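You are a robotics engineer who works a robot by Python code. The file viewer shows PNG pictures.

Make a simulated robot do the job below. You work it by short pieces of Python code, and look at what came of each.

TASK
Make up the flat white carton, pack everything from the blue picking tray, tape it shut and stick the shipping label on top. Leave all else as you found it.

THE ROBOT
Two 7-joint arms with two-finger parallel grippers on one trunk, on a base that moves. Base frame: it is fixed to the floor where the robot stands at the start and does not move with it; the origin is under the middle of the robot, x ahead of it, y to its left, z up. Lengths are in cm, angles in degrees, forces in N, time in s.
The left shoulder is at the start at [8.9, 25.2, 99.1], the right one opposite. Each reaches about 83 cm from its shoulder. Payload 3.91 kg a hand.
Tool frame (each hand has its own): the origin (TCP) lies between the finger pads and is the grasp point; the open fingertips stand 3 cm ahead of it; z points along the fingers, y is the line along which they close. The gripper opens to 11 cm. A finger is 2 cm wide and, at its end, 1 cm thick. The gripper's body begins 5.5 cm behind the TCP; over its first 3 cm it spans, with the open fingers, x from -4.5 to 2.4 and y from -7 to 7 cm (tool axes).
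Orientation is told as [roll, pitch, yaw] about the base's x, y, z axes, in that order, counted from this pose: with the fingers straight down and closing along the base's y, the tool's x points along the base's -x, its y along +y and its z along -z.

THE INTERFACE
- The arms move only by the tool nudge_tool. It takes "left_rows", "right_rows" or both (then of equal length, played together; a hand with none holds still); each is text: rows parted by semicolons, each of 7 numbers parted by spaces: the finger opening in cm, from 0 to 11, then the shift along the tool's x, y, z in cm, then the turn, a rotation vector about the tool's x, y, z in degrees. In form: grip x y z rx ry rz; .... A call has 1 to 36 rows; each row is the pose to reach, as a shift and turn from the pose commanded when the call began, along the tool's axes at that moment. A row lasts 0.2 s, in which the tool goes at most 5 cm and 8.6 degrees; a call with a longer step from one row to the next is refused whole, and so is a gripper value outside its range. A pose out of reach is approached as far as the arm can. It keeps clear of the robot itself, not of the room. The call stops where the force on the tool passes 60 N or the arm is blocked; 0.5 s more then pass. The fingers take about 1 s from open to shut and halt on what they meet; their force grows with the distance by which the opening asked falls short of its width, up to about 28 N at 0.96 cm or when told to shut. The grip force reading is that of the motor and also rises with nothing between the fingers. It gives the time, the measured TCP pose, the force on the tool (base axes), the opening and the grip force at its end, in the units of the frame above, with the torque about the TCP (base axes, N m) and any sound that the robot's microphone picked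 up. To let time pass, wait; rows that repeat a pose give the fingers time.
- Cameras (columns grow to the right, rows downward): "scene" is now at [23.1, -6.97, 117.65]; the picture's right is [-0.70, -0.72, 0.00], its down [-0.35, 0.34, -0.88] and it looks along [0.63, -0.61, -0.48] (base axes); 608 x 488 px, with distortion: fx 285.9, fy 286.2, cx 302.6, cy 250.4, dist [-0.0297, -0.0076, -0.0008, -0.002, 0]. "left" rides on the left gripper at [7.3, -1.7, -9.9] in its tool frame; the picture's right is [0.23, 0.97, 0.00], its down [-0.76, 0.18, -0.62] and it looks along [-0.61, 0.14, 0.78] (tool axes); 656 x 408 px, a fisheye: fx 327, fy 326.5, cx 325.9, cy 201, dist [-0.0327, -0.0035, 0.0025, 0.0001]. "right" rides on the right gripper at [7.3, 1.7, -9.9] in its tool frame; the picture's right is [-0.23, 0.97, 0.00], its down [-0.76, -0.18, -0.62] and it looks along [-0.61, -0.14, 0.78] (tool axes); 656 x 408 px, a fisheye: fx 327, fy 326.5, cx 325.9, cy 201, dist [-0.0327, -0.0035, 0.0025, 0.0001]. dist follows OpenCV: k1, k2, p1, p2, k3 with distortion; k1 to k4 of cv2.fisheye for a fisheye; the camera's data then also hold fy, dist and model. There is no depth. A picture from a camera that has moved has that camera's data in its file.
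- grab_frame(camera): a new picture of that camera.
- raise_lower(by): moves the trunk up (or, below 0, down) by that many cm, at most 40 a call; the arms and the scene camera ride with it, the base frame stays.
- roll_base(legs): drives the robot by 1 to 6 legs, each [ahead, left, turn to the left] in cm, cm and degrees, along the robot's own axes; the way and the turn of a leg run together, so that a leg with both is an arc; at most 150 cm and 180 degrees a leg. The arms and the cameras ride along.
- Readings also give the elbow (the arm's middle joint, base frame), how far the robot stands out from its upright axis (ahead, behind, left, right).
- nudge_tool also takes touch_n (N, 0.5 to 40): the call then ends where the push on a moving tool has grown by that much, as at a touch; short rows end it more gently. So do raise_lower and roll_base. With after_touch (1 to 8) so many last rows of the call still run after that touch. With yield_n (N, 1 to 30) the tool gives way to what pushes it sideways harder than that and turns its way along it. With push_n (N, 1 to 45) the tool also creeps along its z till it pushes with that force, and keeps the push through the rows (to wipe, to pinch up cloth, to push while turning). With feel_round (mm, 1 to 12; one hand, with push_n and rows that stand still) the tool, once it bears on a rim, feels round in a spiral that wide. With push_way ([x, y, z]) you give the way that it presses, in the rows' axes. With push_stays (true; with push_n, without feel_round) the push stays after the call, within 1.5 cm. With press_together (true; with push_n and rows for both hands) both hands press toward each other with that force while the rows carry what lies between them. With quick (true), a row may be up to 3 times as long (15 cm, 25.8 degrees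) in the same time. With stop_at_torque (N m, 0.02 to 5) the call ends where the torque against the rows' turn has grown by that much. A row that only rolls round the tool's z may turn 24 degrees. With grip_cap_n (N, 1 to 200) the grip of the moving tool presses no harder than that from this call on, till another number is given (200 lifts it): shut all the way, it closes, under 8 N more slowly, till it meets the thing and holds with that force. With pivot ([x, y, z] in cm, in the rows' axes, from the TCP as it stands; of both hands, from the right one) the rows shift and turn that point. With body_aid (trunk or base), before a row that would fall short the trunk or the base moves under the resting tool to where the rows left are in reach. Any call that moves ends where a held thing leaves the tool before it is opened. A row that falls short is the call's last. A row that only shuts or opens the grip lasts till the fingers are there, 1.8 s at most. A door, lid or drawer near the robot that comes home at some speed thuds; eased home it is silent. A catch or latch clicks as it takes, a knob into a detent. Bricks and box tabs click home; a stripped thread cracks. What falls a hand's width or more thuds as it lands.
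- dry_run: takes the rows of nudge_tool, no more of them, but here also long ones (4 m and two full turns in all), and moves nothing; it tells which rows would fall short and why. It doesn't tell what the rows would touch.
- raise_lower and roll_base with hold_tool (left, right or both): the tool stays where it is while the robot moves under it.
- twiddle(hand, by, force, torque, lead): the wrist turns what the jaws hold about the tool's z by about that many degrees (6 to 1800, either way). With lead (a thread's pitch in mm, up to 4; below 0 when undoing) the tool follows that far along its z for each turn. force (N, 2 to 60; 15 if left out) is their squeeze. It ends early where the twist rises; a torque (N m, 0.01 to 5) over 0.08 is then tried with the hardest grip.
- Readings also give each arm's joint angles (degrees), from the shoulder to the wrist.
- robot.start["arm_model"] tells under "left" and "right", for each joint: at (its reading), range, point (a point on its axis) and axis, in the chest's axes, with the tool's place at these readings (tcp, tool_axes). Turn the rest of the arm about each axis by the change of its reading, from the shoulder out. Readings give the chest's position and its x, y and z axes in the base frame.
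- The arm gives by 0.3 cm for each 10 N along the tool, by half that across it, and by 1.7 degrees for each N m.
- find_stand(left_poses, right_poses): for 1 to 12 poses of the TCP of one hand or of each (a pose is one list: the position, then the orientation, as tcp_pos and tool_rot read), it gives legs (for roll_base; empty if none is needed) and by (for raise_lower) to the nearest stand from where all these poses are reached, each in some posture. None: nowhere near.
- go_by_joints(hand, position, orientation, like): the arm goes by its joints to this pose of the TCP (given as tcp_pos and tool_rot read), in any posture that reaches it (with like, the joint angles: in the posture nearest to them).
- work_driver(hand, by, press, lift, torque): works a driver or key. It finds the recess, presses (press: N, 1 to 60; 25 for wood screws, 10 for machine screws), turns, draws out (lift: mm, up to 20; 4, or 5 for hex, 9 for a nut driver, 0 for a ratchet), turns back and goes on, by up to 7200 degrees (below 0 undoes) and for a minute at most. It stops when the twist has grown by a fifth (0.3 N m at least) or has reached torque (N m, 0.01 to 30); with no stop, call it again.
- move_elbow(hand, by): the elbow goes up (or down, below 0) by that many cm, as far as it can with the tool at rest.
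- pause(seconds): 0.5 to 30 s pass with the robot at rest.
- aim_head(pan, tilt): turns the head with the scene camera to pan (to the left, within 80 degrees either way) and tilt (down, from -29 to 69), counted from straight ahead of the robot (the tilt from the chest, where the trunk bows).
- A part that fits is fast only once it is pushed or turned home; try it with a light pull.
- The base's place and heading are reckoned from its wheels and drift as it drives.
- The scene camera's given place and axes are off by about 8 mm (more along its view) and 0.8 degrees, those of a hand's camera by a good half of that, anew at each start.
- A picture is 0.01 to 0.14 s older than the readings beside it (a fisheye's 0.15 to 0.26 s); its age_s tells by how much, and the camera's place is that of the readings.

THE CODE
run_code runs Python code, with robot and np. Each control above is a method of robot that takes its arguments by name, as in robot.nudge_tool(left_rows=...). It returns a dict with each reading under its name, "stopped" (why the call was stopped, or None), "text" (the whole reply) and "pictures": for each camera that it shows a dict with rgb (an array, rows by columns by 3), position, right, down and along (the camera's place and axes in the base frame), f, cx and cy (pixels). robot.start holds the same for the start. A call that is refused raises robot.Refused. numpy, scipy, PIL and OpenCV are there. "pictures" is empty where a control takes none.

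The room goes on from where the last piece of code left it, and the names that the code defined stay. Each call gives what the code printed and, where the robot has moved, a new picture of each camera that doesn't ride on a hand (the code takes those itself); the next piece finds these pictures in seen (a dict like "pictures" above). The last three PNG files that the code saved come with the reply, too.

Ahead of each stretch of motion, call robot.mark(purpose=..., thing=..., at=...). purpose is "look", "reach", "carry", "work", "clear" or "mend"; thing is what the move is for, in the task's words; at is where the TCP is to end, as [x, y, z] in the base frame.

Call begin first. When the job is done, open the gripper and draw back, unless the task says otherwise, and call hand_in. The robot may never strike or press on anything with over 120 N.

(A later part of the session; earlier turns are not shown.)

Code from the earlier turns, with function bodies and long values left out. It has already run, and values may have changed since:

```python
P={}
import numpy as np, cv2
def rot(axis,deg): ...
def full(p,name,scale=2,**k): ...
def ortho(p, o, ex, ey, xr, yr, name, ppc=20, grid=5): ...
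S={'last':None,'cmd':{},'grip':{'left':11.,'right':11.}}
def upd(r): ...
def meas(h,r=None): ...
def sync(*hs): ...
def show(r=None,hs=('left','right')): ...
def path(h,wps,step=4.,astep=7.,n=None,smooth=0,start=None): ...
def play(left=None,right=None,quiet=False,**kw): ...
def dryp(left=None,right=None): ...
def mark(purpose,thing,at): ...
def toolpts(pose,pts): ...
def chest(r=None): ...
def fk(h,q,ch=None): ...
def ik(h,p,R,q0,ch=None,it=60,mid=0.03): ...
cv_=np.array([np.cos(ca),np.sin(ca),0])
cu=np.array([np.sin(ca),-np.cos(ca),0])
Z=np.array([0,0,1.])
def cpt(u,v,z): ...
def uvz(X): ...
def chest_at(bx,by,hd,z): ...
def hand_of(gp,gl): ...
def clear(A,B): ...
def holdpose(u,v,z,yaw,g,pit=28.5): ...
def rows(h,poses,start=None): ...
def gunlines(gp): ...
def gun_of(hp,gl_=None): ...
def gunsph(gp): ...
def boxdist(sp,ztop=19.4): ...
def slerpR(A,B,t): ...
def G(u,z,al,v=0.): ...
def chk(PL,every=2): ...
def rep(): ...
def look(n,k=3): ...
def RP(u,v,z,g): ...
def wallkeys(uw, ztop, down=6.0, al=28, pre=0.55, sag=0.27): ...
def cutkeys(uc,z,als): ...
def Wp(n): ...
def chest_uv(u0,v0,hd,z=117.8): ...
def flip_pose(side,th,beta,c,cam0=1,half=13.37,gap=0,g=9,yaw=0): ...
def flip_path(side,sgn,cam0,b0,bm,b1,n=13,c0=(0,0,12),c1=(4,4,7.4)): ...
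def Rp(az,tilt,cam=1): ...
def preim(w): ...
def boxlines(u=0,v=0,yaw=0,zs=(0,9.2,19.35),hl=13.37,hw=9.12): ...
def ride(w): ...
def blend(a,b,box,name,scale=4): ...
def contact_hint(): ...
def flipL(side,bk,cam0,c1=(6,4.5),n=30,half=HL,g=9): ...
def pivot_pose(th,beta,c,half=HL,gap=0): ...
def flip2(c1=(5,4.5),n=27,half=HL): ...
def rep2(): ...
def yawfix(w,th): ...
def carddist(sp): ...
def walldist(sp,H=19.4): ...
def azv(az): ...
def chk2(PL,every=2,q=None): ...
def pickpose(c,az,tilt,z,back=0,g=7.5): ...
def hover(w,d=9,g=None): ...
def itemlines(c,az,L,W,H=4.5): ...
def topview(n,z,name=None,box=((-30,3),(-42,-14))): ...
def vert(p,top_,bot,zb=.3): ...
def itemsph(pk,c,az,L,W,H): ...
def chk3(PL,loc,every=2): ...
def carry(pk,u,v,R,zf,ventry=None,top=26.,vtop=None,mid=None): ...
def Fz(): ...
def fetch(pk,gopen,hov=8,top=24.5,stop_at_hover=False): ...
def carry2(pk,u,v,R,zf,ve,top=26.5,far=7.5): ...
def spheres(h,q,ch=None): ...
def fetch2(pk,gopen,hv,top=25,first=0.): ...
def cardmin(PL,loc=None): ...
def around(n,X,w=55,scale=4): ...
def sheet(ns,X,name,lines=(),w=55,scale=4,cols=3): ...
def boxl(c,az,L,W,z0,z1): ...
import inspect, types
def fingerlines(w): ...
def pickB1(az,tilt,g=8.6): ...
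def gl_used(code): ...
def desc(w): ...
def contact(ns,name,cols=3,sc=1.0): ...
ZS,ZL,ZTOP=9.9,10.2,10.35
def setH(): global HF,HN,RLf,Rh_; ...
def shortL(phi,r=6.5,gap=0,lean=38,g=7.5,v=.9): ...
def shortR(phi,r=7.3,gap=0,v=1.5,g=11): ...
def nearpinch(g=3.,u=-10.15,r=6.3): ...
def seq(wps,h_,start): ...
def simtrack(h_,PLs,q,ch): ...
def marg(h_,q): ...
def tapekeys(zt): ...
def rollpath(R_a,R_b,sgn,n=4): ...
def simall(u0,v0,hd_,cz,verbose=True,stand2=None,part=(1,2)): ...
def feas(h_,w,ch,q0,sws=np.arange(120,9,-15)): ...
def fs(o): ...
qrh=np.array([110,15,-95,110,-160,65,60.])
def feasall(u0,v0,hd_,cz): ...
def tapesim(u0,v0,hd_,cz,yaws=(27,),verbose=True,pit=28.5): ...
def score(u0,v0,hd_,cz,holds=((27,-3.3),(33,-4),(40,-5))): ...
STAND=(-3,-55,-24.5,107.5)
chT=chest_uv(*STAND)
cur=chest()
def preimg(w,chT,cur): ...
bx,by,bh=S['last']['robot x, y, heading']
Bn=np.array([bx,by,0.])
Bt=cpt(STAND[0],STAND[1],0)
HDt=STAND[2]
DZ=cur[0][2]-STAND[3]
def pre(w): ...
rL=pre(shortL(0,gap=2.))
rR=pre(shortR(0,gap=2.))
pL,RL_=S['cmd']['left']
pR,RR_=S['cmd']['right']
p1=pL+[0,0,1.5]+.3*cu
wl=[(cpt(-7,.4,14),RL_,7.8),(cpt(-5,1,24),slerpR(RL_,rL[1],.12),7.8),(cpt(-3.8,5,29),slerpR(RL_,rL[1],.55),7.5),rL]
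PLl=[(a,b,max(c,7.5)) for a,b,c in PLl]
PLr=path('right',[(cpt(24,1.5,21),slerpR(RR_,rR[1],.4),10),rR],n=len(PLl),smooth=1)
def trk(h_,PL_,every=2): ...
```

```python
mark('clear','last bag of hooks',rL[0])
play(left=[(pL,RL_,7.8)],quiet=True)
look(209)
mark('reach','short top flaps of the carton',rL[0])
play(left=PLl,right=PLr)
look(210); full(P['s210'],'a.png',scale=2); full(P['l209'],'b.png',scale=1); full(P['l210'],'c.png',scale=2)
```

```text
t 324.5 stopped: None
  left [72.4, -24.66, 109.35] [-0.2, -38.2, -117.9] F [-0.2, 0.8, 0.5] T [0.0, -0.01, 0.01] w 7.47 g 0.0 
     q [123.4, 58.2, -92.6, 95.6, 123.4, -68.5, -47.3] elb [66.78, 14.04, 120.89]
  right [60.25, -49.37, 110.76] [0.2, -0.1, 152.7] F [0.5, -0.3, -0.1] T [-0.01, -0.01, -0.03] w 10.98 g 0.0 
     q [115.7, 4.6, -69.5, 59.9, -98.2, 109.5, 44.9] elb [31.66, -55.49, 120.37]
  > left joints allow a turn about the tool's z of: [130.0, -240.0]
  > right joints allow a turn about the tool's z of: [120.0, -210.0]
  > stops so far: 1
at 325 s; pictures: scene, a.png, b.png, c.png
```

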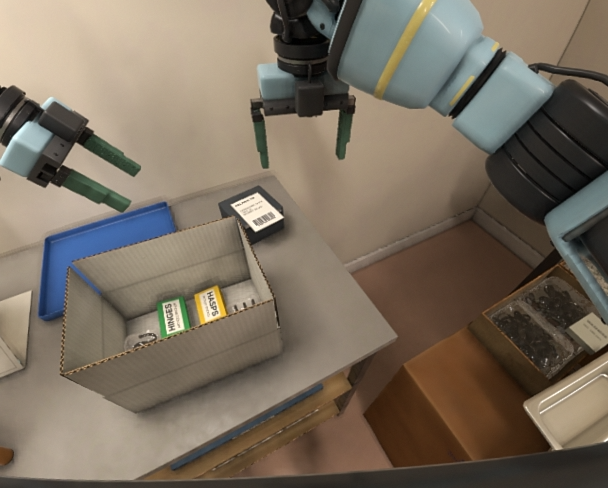

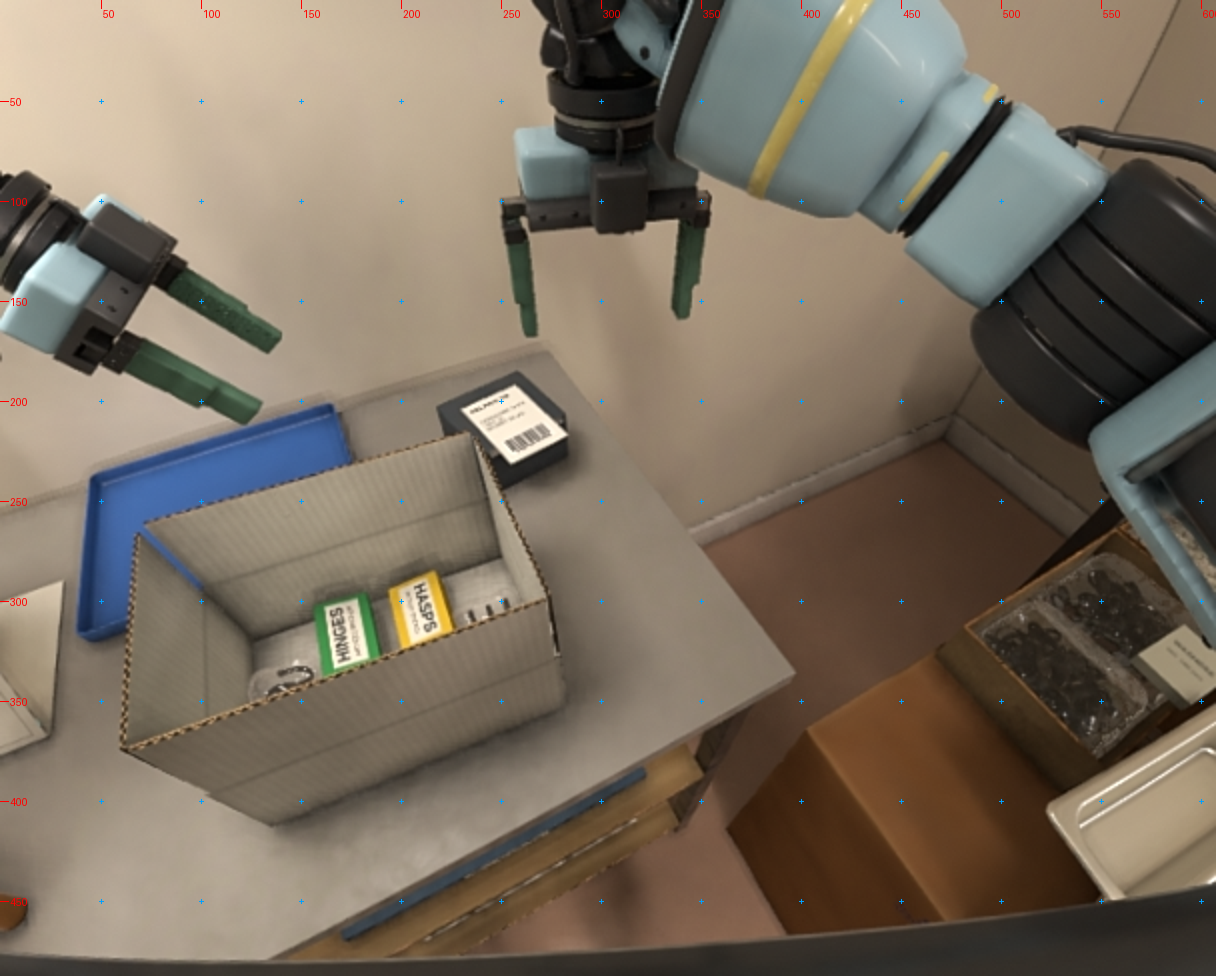

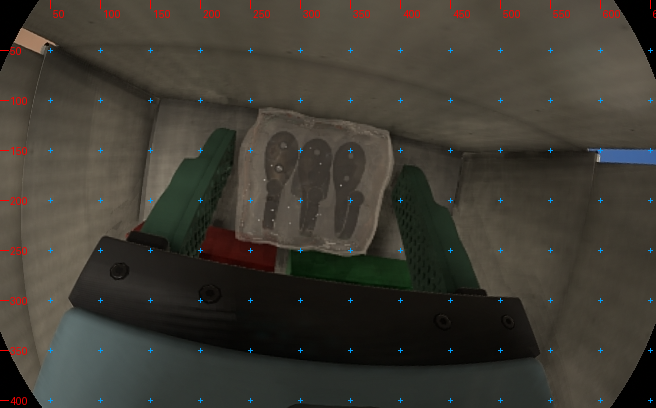

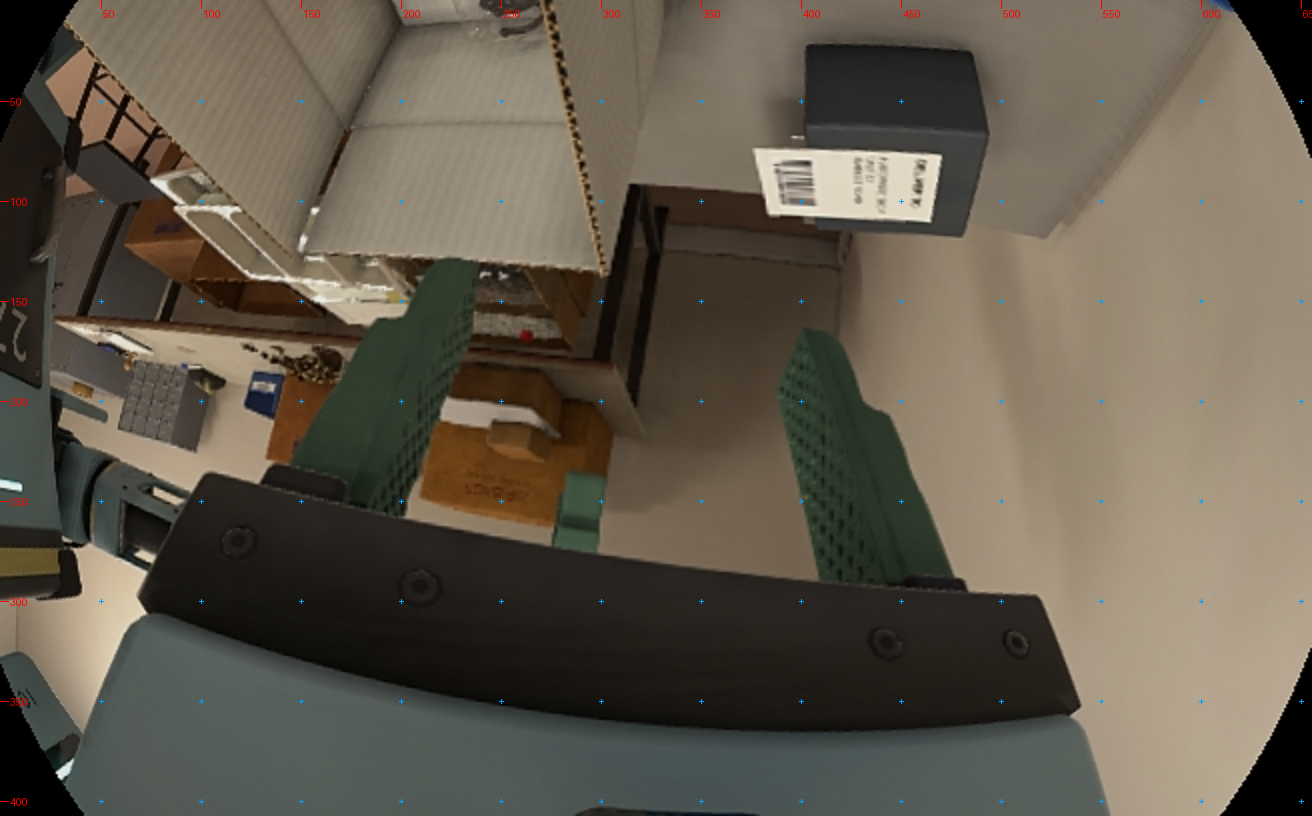

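```python
ortho(P['r210'],cpt(0,0,0.4),cu,-cv_,(-36,36),(-45,15),'a.png',ppc=16,grid=5)
ortho(P['l205'],cpt(0,0,0.4),cu,-cv_,(-36,6),(-45,-10),'b.png',ppc=20,grid=5)
ortho(P['l201'],cpt(0,0,0.4),cu,-cv_,(-36,6),(-45,-10),'c.png',ppc=20,grid=5)
```

```text
at 325 s; pictures: a.png, b.png, c.png
```

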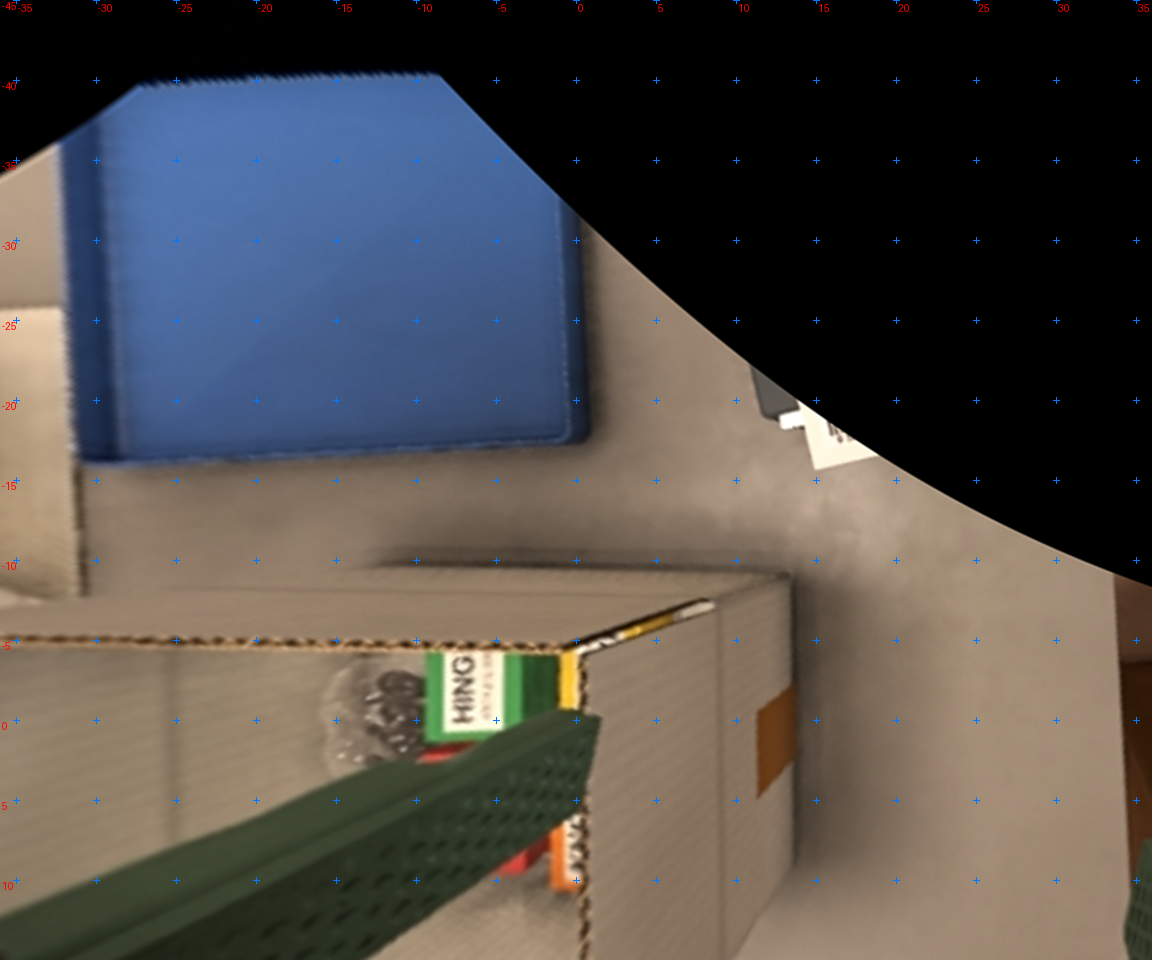

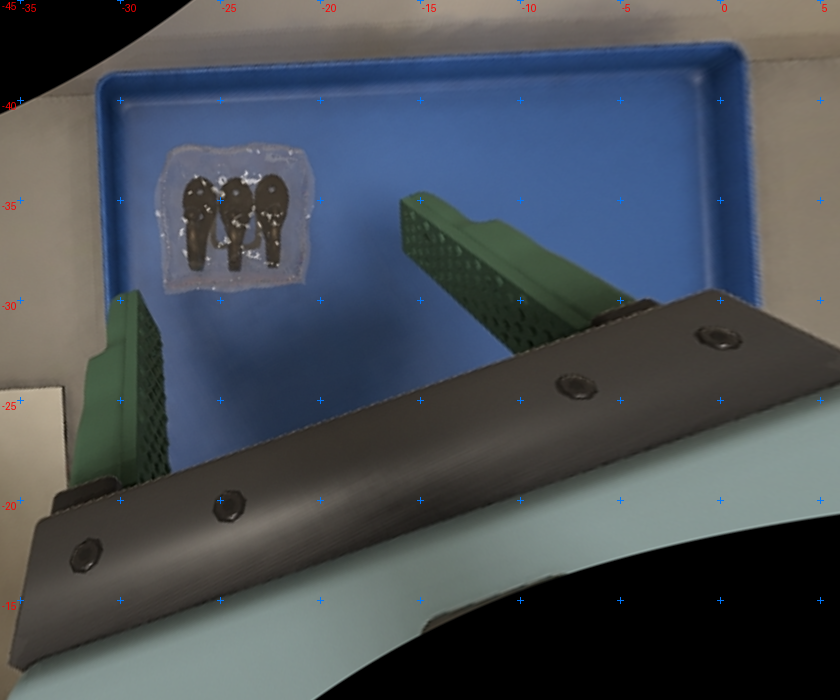

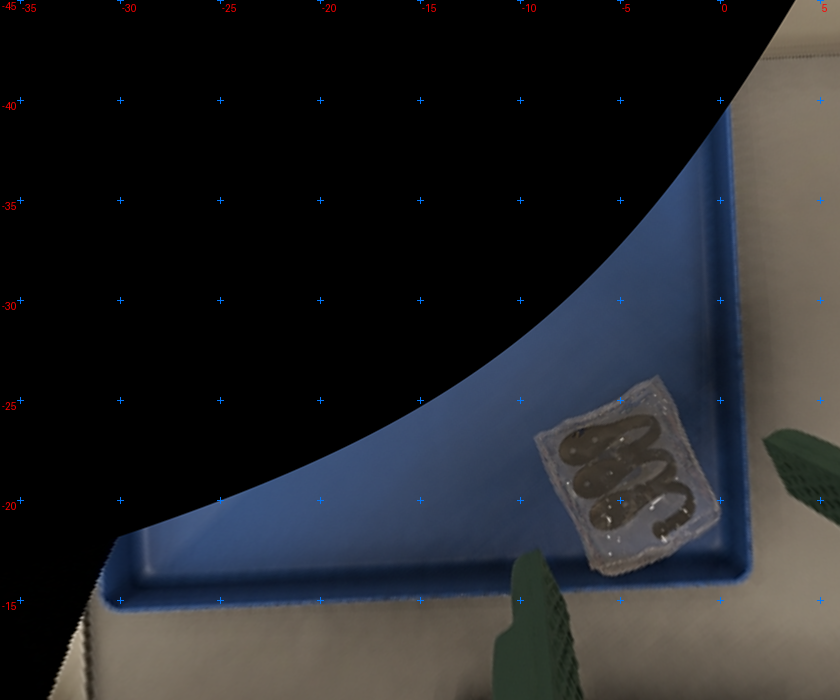

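```python
bx,by,bh=S['last']['robot x, y, heading']
turn=HDt-bh; d_=rot(Z,-(bh+turn/2))@(Bt-np.array([bx,by,0.]))
print(d_,turn)
mark('reach','short top flaps of the carton',shortL(0,gap=2)[0]+[0,0,DZ])
r=robot.roll_base(legs=[[float(d_[0]),float(d_[1]),float(turn)]]); upd(r); sync('left','right'); show()
print(S['last']['robot x, y, heading'],Bt,S['last']['chest position'])
print(desc(meas('left'))); print(desc(meas('right')))
look(211)
BLn=boxlines(zs=(0,10.0,19.3),hl=13.2,hw=9.1)
full(P['s211'],'a.png',scale=2,lines=BLn); full(P['l211'],'b.png',scale=2,lines=BLn); full(P['r211'],'c.png',scale=2,lines=BLn)
```

```text
[-10.43   0.54   0.  ] 12.200000000000003
t 326.3 stopped: None
  left [65.05, -6.47, 109.24] [-0.2, -38.1, -105.5] F [0.3, 1.1, -0.2] T [0.02, -0.05, -0.03] w 7.47 g 0.0 
     q [123.4, 58.2, -92.6, 95.7, 123.3, -68.5, -47.2] elb [51.14, 30.46, 120.94]
  right [58.32, -33.28, 110.84] [0.1, -0.1, 165.0] F [0.0, -1.0, -0.5] T [0.0, 0.03, 0.02] w 10.98 g 0.0 
     q [115.7, 4.6, -69.4, 60.0, -98.3, 109.4, 44.9] elb [31.55, -45.49, 120.05]
  > stops so far: 1
[7.06, -6.41, -24.5] [ 7.25 -6.38  0.  ] [10.08, -7.67, 118.21]
tcp [-17.9   0.8  29.3]  x [-0.79  0.01 -0.62] y [ 0.01  1.   -0.  ] z [ 0.62 -0.01 -0.79] g 
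tcp [ 9.7  1.3 30.9]  x [-0.  1. -0.] y [1. 0. 0.] z [ 0. -0. -1.] g
at 326 s; pictures: scene, a.png, b.png, c.png
```

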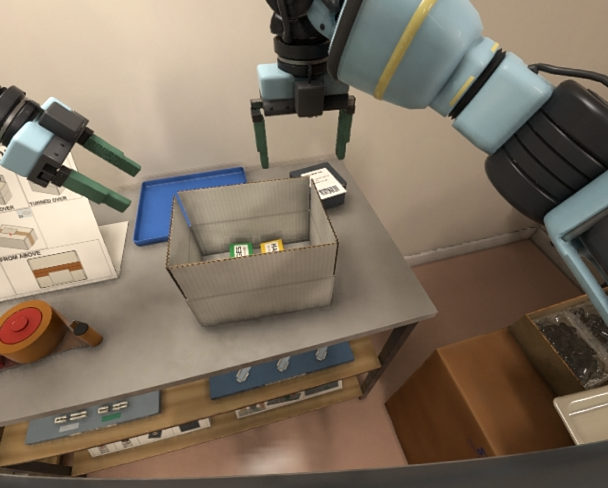

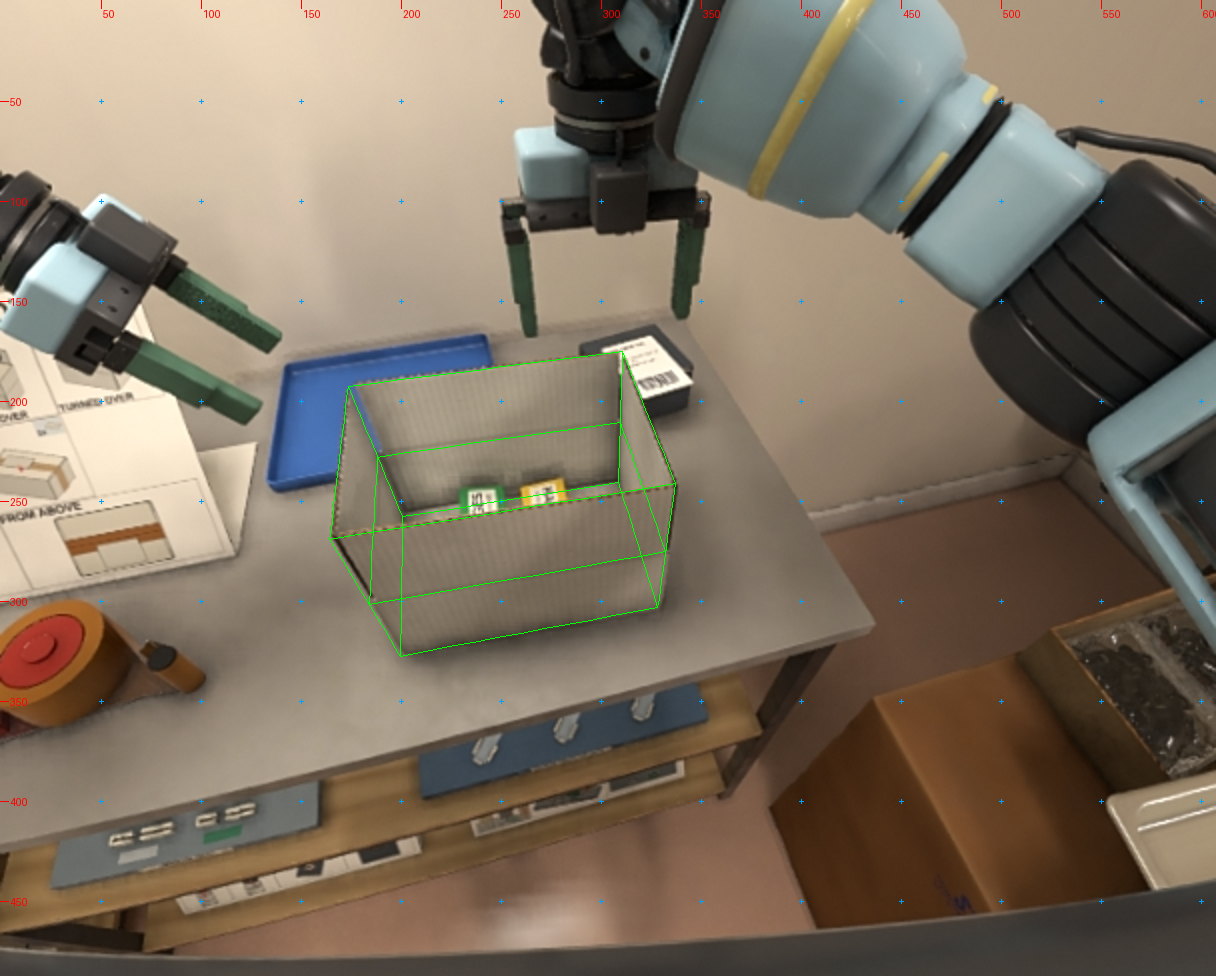

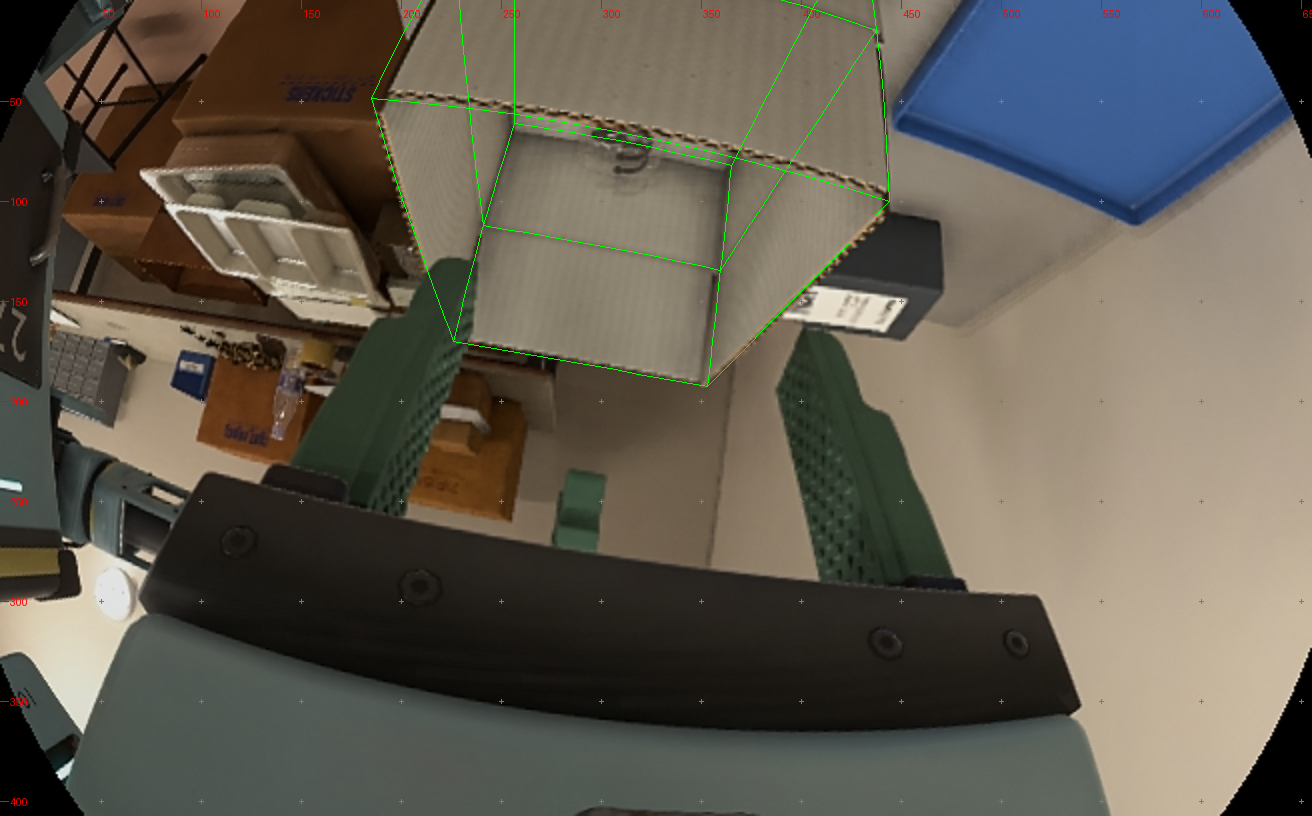

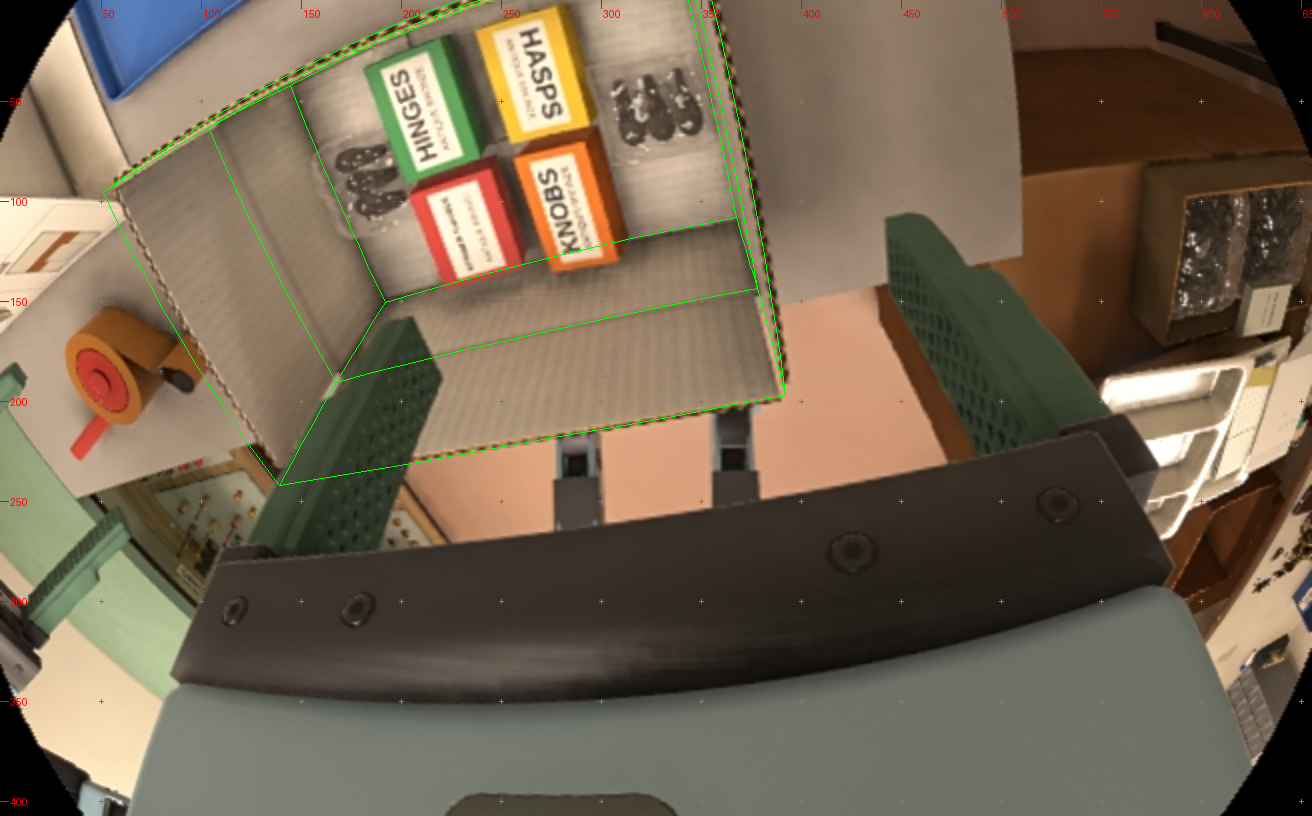

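```python
mark('reach','short top flaps of the carton',shortL(0,gap=2)[0])
r=robot.raise_lower(by=-10.7); upd(r); sync('left','right'); show()
print(S['last']['chest position'])
print(desc(meas('left')),'\n',desc(shortL(0,gap=2))); print(desc(meas('right')),'\n',desc(shortR(0,gap=2)))
look(212)
full(P['s212'],'a.png',scale=2,lines=BLn); full(P['l212'],'b.png',scale=2,lines=BLn); full(P['r212'],'c.png',scale=2,lines=BLn)
```

```text
t 328.2 stopped: None
  left [65.12, -6.43, 98.84] [-0.3, -38.2, -105.3] F [0.0, 0.5, -0.3] T [-0.01, 0.01, 0.02] w 7.47 g 0.0 
     q [96.9, 52.5, -41.5, 101.1, 103.3, -89.4, -35.3] elb [53.69, 27.76, 98.9]
  right [58.22, -33.2, 100.18] [0.1, 0.0, 165.0] F [-0.6, 0.0, 0.3] T [0.01, 0.04, -0.01] w 10.98 g 0.0 
     q [126.3, 7.9, -72.3, 68.1, -93.1, 108.5, 50.7] elb [32.59, -47.95, 109.53]
  > stops so far: 1
[12.26, -8.65, 107.35]
tcp [-18.    0.9  18.9]  x [-0.79  0.   -0.62] y [ 0.01  1.   -0.  ] z [ 0.62 -0.01 -0.79] g  
 tcp [-17.9   0.9  18.8]  x [-0.79  0.   -0.62] y [-0.  1.  0.] z [ 0.62  0.   -0.79] g 7.5
tcp [ 9.7  1.2 20.2]  x [-0.  1. -0.] y [1. 0. 0.] z [ 0.  0. -1.] g  
 tcp [ 9.8  1.5 20.2]  x [-0.  1.  0.] y [ 1. -0.  0.] z [-0.  0. -1.] g 11
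at 328 s; pictures: scene, a.png, b.png, c.png
```

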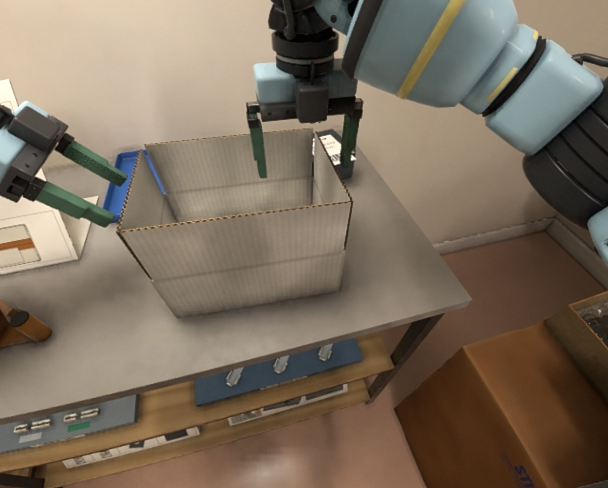

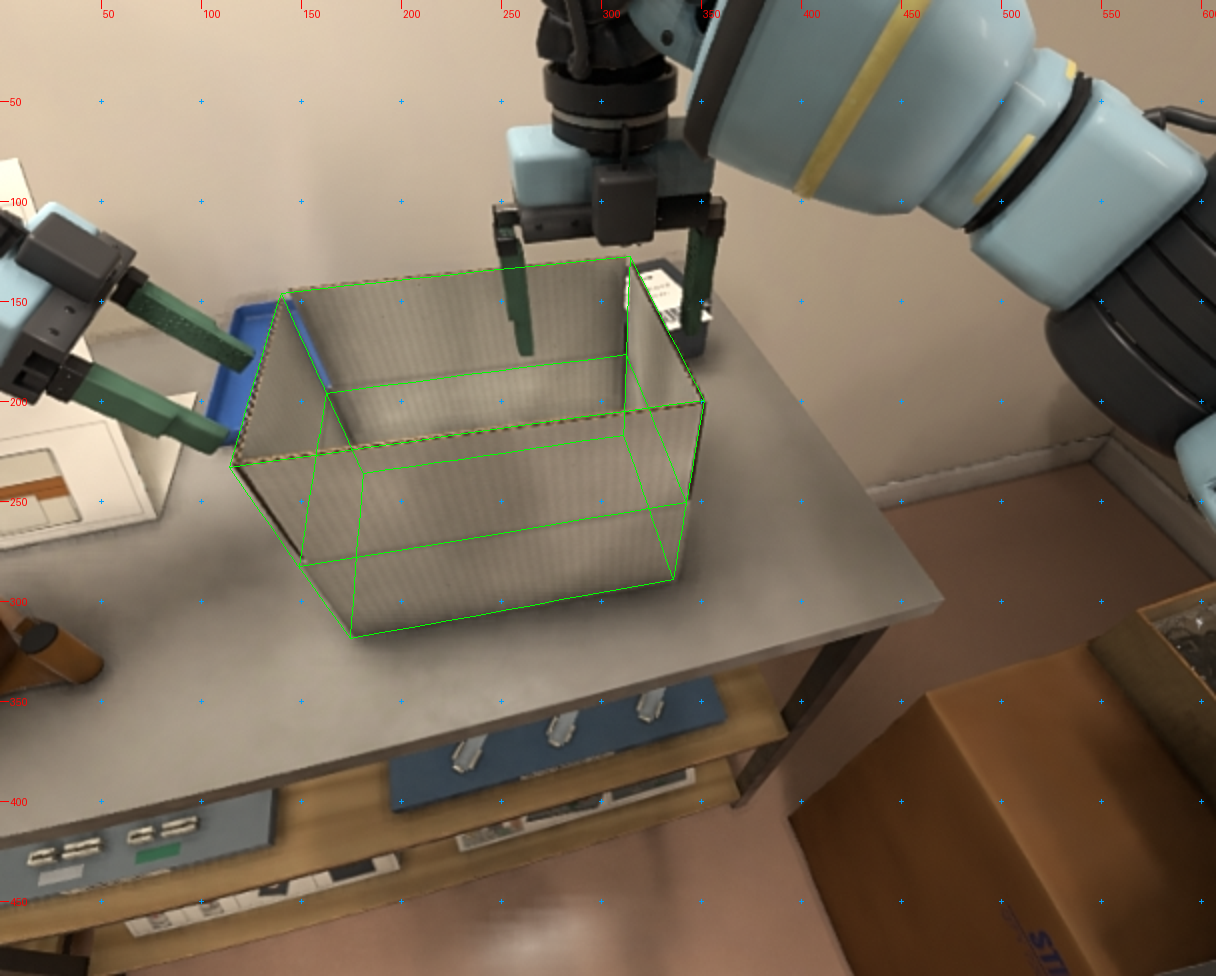

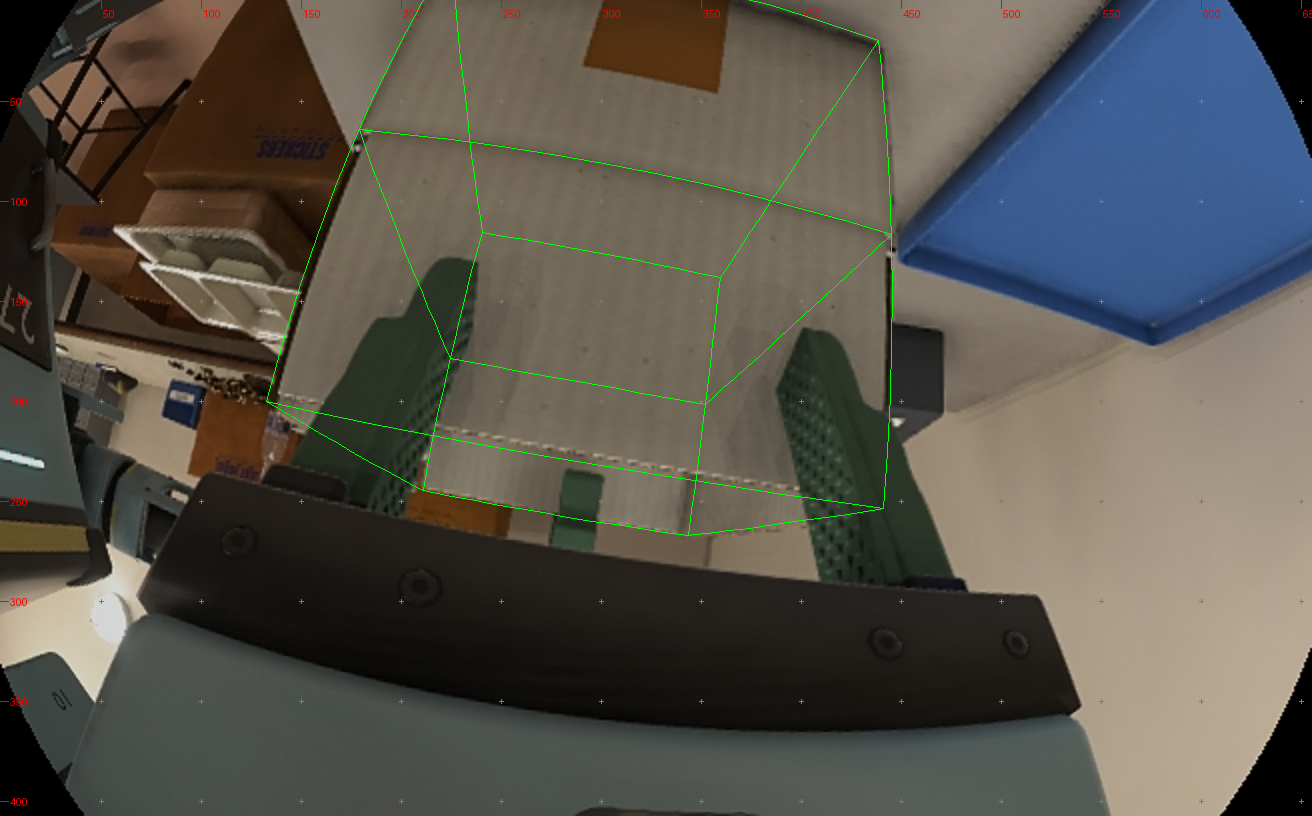

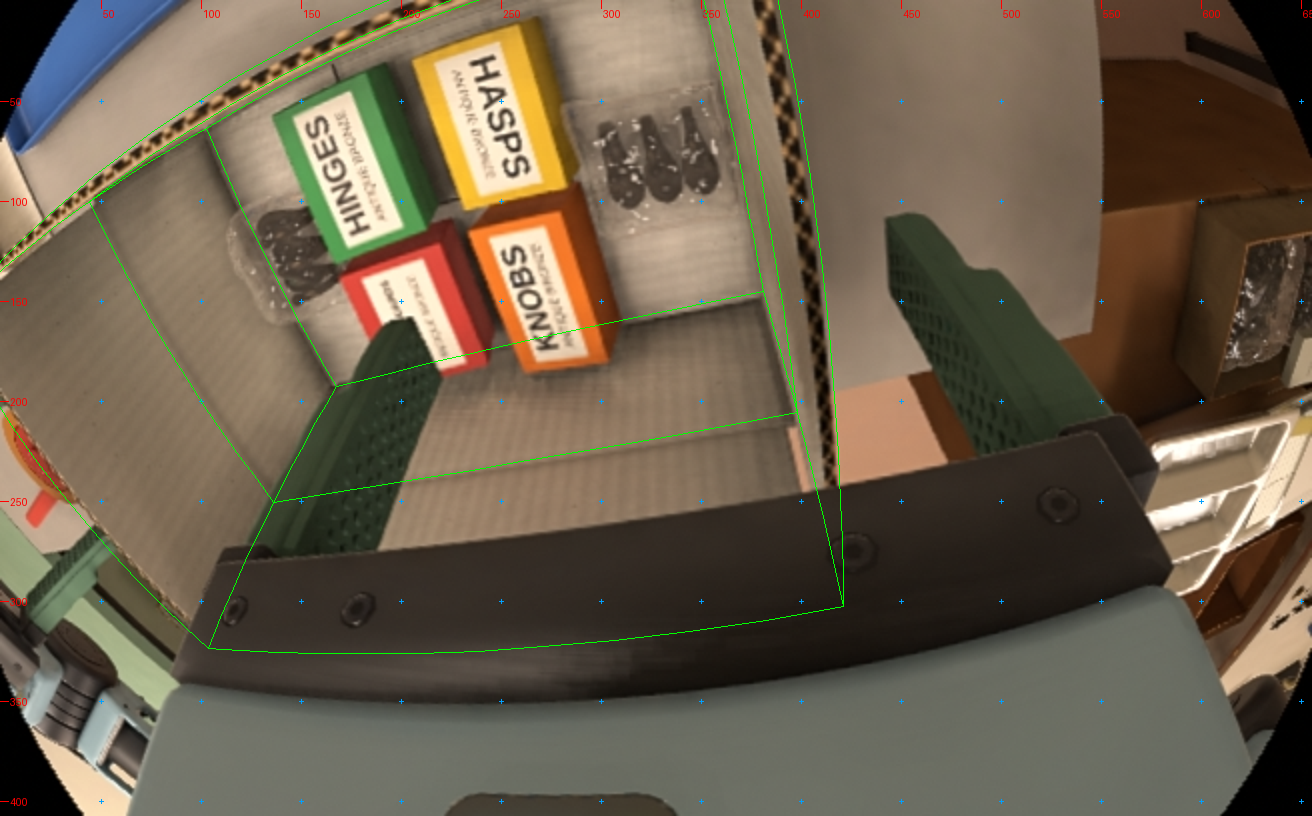

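```python
phR=[0,8,17,26,35,44,53,62,71,80,87,91.5]; phL=[0,8,18,29,41,53,65,76,85,91,94,94]
PLr=[shortR(0,gap=.8)]+[shortR(a,r=7.3+.3*a/90) for a in phR]; PLl=[shortL(0,gap=.8)]+[shortL(a) for a in phL]
for a,b in zip(phR,phL):
    w=shortR(a,r=7.3+.3*a/90); f_=uvz(toolpts(w,[[0,-6.5,3]])[0]); t=np.radians(b); tip=np.array([-13.1+9*np.sin(t),ZS+9*np.cos(t)])
    print(a,b,f_[[0,2]].round(1),tip.round(1),'above flap plane %.1f'%((f_[0]+13.1)*-np.cos(t)+(f_[2]-ZS)*np.sin(t)),'beyond edge %.1f'%((f_[0]+13.1)*np.sin(t)+(f_[2]-ZS)*np.cos(t)-9))
ql=np.array(S['last']['left_joint angles'],float); qr=np.array(S['last']['right_joint angles'],float)
for wl_,wr_ in zip(PLl,PLr):
    ql=ik('left',wl_[0],wl_[1],ql,it=16,mid=0.)[0]; qr=ik('right',wr_[0],wr_[1],qr,it=16,mid=0.)[0]
    sl,sr=spheres('left',ql),spheres('right',qr)
    print(ql.round(0),uvz(fk('left',ql)[2][3]).round(0),qr.round(0),clear(sl,sr),walldist(sl),walldist(sr))
dryp(left=PLl,right=PLr)
```

```text
0 0 [ 1.3 17.2] [-13.1  18.9] above flap plane -14.4 beyond edge -1.7
8 8 [ 0.2 17.2] [-11.8  18.8] above flap plane -12.2 beyond edge 0.1
17 18 [-0.9 17. ] [-10.3  18.5] above flap plane -9.4 beyond edge 1.5
26 29 [-2.  16.6] [-8.7 17.8] above flap plane -6.5 beyond edge 2.3
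35 41 [-3.  16.1] [-7.2 16.7] above flap plane -3.6 beyond edge 2.3
44 53 [-4.  15.4] [-5.9 15.3] above flap plane -1.1 beyond edge 1.6
53 65 [-4.8 14.5] [-4.9 13.7] above flap plane 0.7 beyond edge 0.5
62 76 [-5.4 13.6] [-4.4 12.1] above flap plane 1.7 beyond edge -0.7
71 85 [-6.  12.5] [-4.1 10.7] above flap plane 2.0 beyond edge -1.7
80 91 [-6.3 11.4] [-4.1  9.7] above flap plane 1.6 beyond edge -2.2
87 94 [-6.5 10.5] [-4.1  9.3] above flap plane 1.0 beyond edge -2.4
91.5 94 [-6.5  9.9] [-4.1  9.3] above flap plane 0.4 beyond edge -2.4
[ 98.  51. -42. 101. 102. -89. -33.] [-47. -19.  19.] [127.   6. -73.  66. -93. 108.  50.] (np.float64(18.8), 'body', 'body') (np.float64(6.8), 'body', 'L') (np.float64(5.8), 'body', 'R')
[ 98.  50. -43. 101. 101. -89. -33.] [-47. -18.  19.] [127.   5. -73.  65. -93. 108.  51.] (np.float64(17.2), 'body', 'body') (np.float64(6.3), 'body', 'L') (np.float64(5.9), 'body', 'R')
[ 98.  49. -43. 101. 101. -88. -32.] [-46. -18.  19.] [127.   3. -73.  64. -94. 108.  51.] (np.float64(15.2), 'body', 'body') (np.float64(5.7), 'body', 'L') (np.float64(6.0), 'body', 'R')
[ 99.  47. -44. 101.  99. -88. -30.] [-45. -17.  19.] [127.   2. -73.  63. -94. 107.  52.] (np.float64(12.8), 'body', 'body') (np.float64(4.9), 'body', 'L') (np.float64(6.1), 'body', 'R')
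[ 99.  45. -45. 101.  98. -87. -29.] [-45. -17.  18.] [127.   0. -73.  62. -94. 107.  52.] (np.float64(10.4), 'body', 'body') (np.float64(3.6), 'body', 'L') (np.float64(6.2), 'body', 'R')
[ 99.  44. -46. 101.  97. -86. -28.] [-44. -16.  18.] [126.  -1. -74.  61. -94. 106.  52.] (np.float64(8.1), 'body', 'body') (np.float64(2.1), 'body', 'L') (np.float64(6.2), 'body', 'R')
[ 98.  43. -47. 101.  95. -85. -28.] [-43. -16.  18.] [126.  -2. -74.  60. -95. 106.  53.] (np.float64(6.2), 'body', 'body') (np.float64(0.6), 'body', 'L') (np.float64(6.3), 'body', 'R')
[ 97.  42. -48. 102.  94. -84. -28.] [-43. -16.  17.] [125.  -3. -74.  59. -95. 105.  53.] (np.float64(4.8), 'body', 'body') (np.float64(-0.5), 'body', 'L') (np.float64(6.3), 'body', 'R')
[ 96.  42. -48. 102.  93. -83. -28.] [-43. -16.  17.] [125.  -4. -75.  59. -96. 104.  53.] (np.float64(3.7), 'body', 'body') (np.float64(-1.6), 'body', 'L') (np.float64(5.3), 'cam', 'far')
[ 95.  42. -49. 102.  92. -82. -28.] [-43. -16.  16.] [124.  -5. -76.  59. -96. 103.  54.] (np.float64(2.9), 'body', 'body') (np.float64(-2.3), 'body', 'L') (np.float64(4.3), 'cam', 'far')
[ 95.  42. -49. 102.  92. -81. -29.] [-43. -16.  16.] [123.  -5. -76.  59. -97. 102.  54.] (np.float64(2.3), 'body', 'body') (np.float64(-2.4), 'body', 'L') (np.float64(3.1), 'cam', 'far')
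[ 94.  42. -49. 102.  92. -81. -29.] [-43. -16.  16.] [122.  -5. -77.  59. -97. 101.  54.] (np.float64(2.0), 'body', 'body') (np.float64(-2.5), 'body', 'L') (np.float64(2.2), 'cam', 'far')
[ 94.  42. -49. 102.  92. -81. -29.] [-43. -16.  16.] [121.  -5. -77.  59. -98. 101.  54.] (np.float64(1.9), 'body', 'body') (np.float64(-2.5), 'body', 'L') (np.float64(1.6), 'cam', 'far')
13 of 13 rows: every row is in reach
at 328 s; pictures: scene
```

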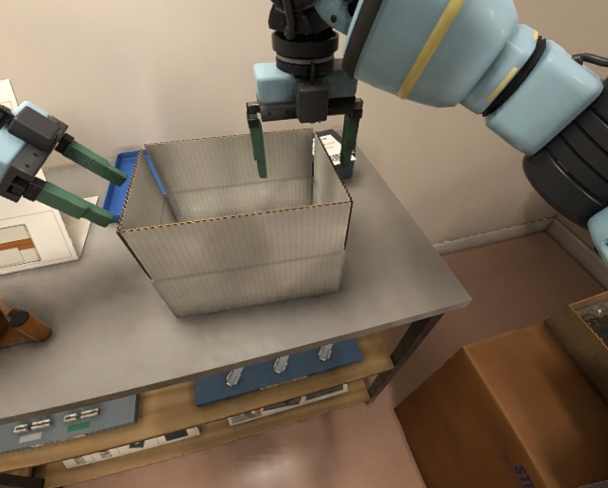

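```python
phL=[0,8,18,29,42,55,68,79,87,92,94,94]
PLl=[shortL(0,gap=.8)]+[shortL(a) for a in phL]
mark('work','short top flaps of the carton',PLr[-1][0])
play(left=PLl,right=PLr,touch_n=25)
look(213)
BLn=boxlines(zs=(0,10.0),hl=13.2,hw=9.1)
full(P['s213'],'a.png',scale=2,lines=BLn); full(P['l213'],'b.png',scale=2,lines=BLn); full(P['r213'],'c.png',scale=2,lines=BLn)
print(desc(meas('left'))); print(desc(meas('right')))
```

```text
t 334.7 stopped: None
  left [62.51, -15.64, 92.69] [0.1, -38.0, -105.5] F [1.3, 0.6, 2.5] T [0.07, 0.14, -0.07] w 7.45 g 0.1 
     q [92.5, 40.8, -46.8, 102.0, 90.6, -82.5, -29.2] elb [54.3, 21.62, 95.24]
  right [61.07, -24.0, 92.92] [0.5, 0.1, 164.9] F [-2.1, -0.8, 3.1] T [-0.18, 0.12, -0.09] w 10.99 g 1.1 
     q [124.2, -4.9, -82.8, 58.7, -92.0, 97.5, 54.1] elb [35.27, -40.81, 107.97]
  > left joints allow a turn about the tool's z of: [140.0, -200.0]
  > right joints allow a turn about the tool's z of: [110.0, -220.0]
  > stops so far: 1
tcp [-8.4  0.8 12.7]  x [-0.79  0.01 -0.62] y [0.01 1.   0.  ] z [ 0.62 -0.   -0.79] g 
tcp [ 0.   1.5 13. ]  x [0. 1. 0.] y [ 1.   -0.    0.01] z [ 0.01  0.   -1.  ] g
at 335 s; pictures: scene, a.png, b.png, c.png
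```

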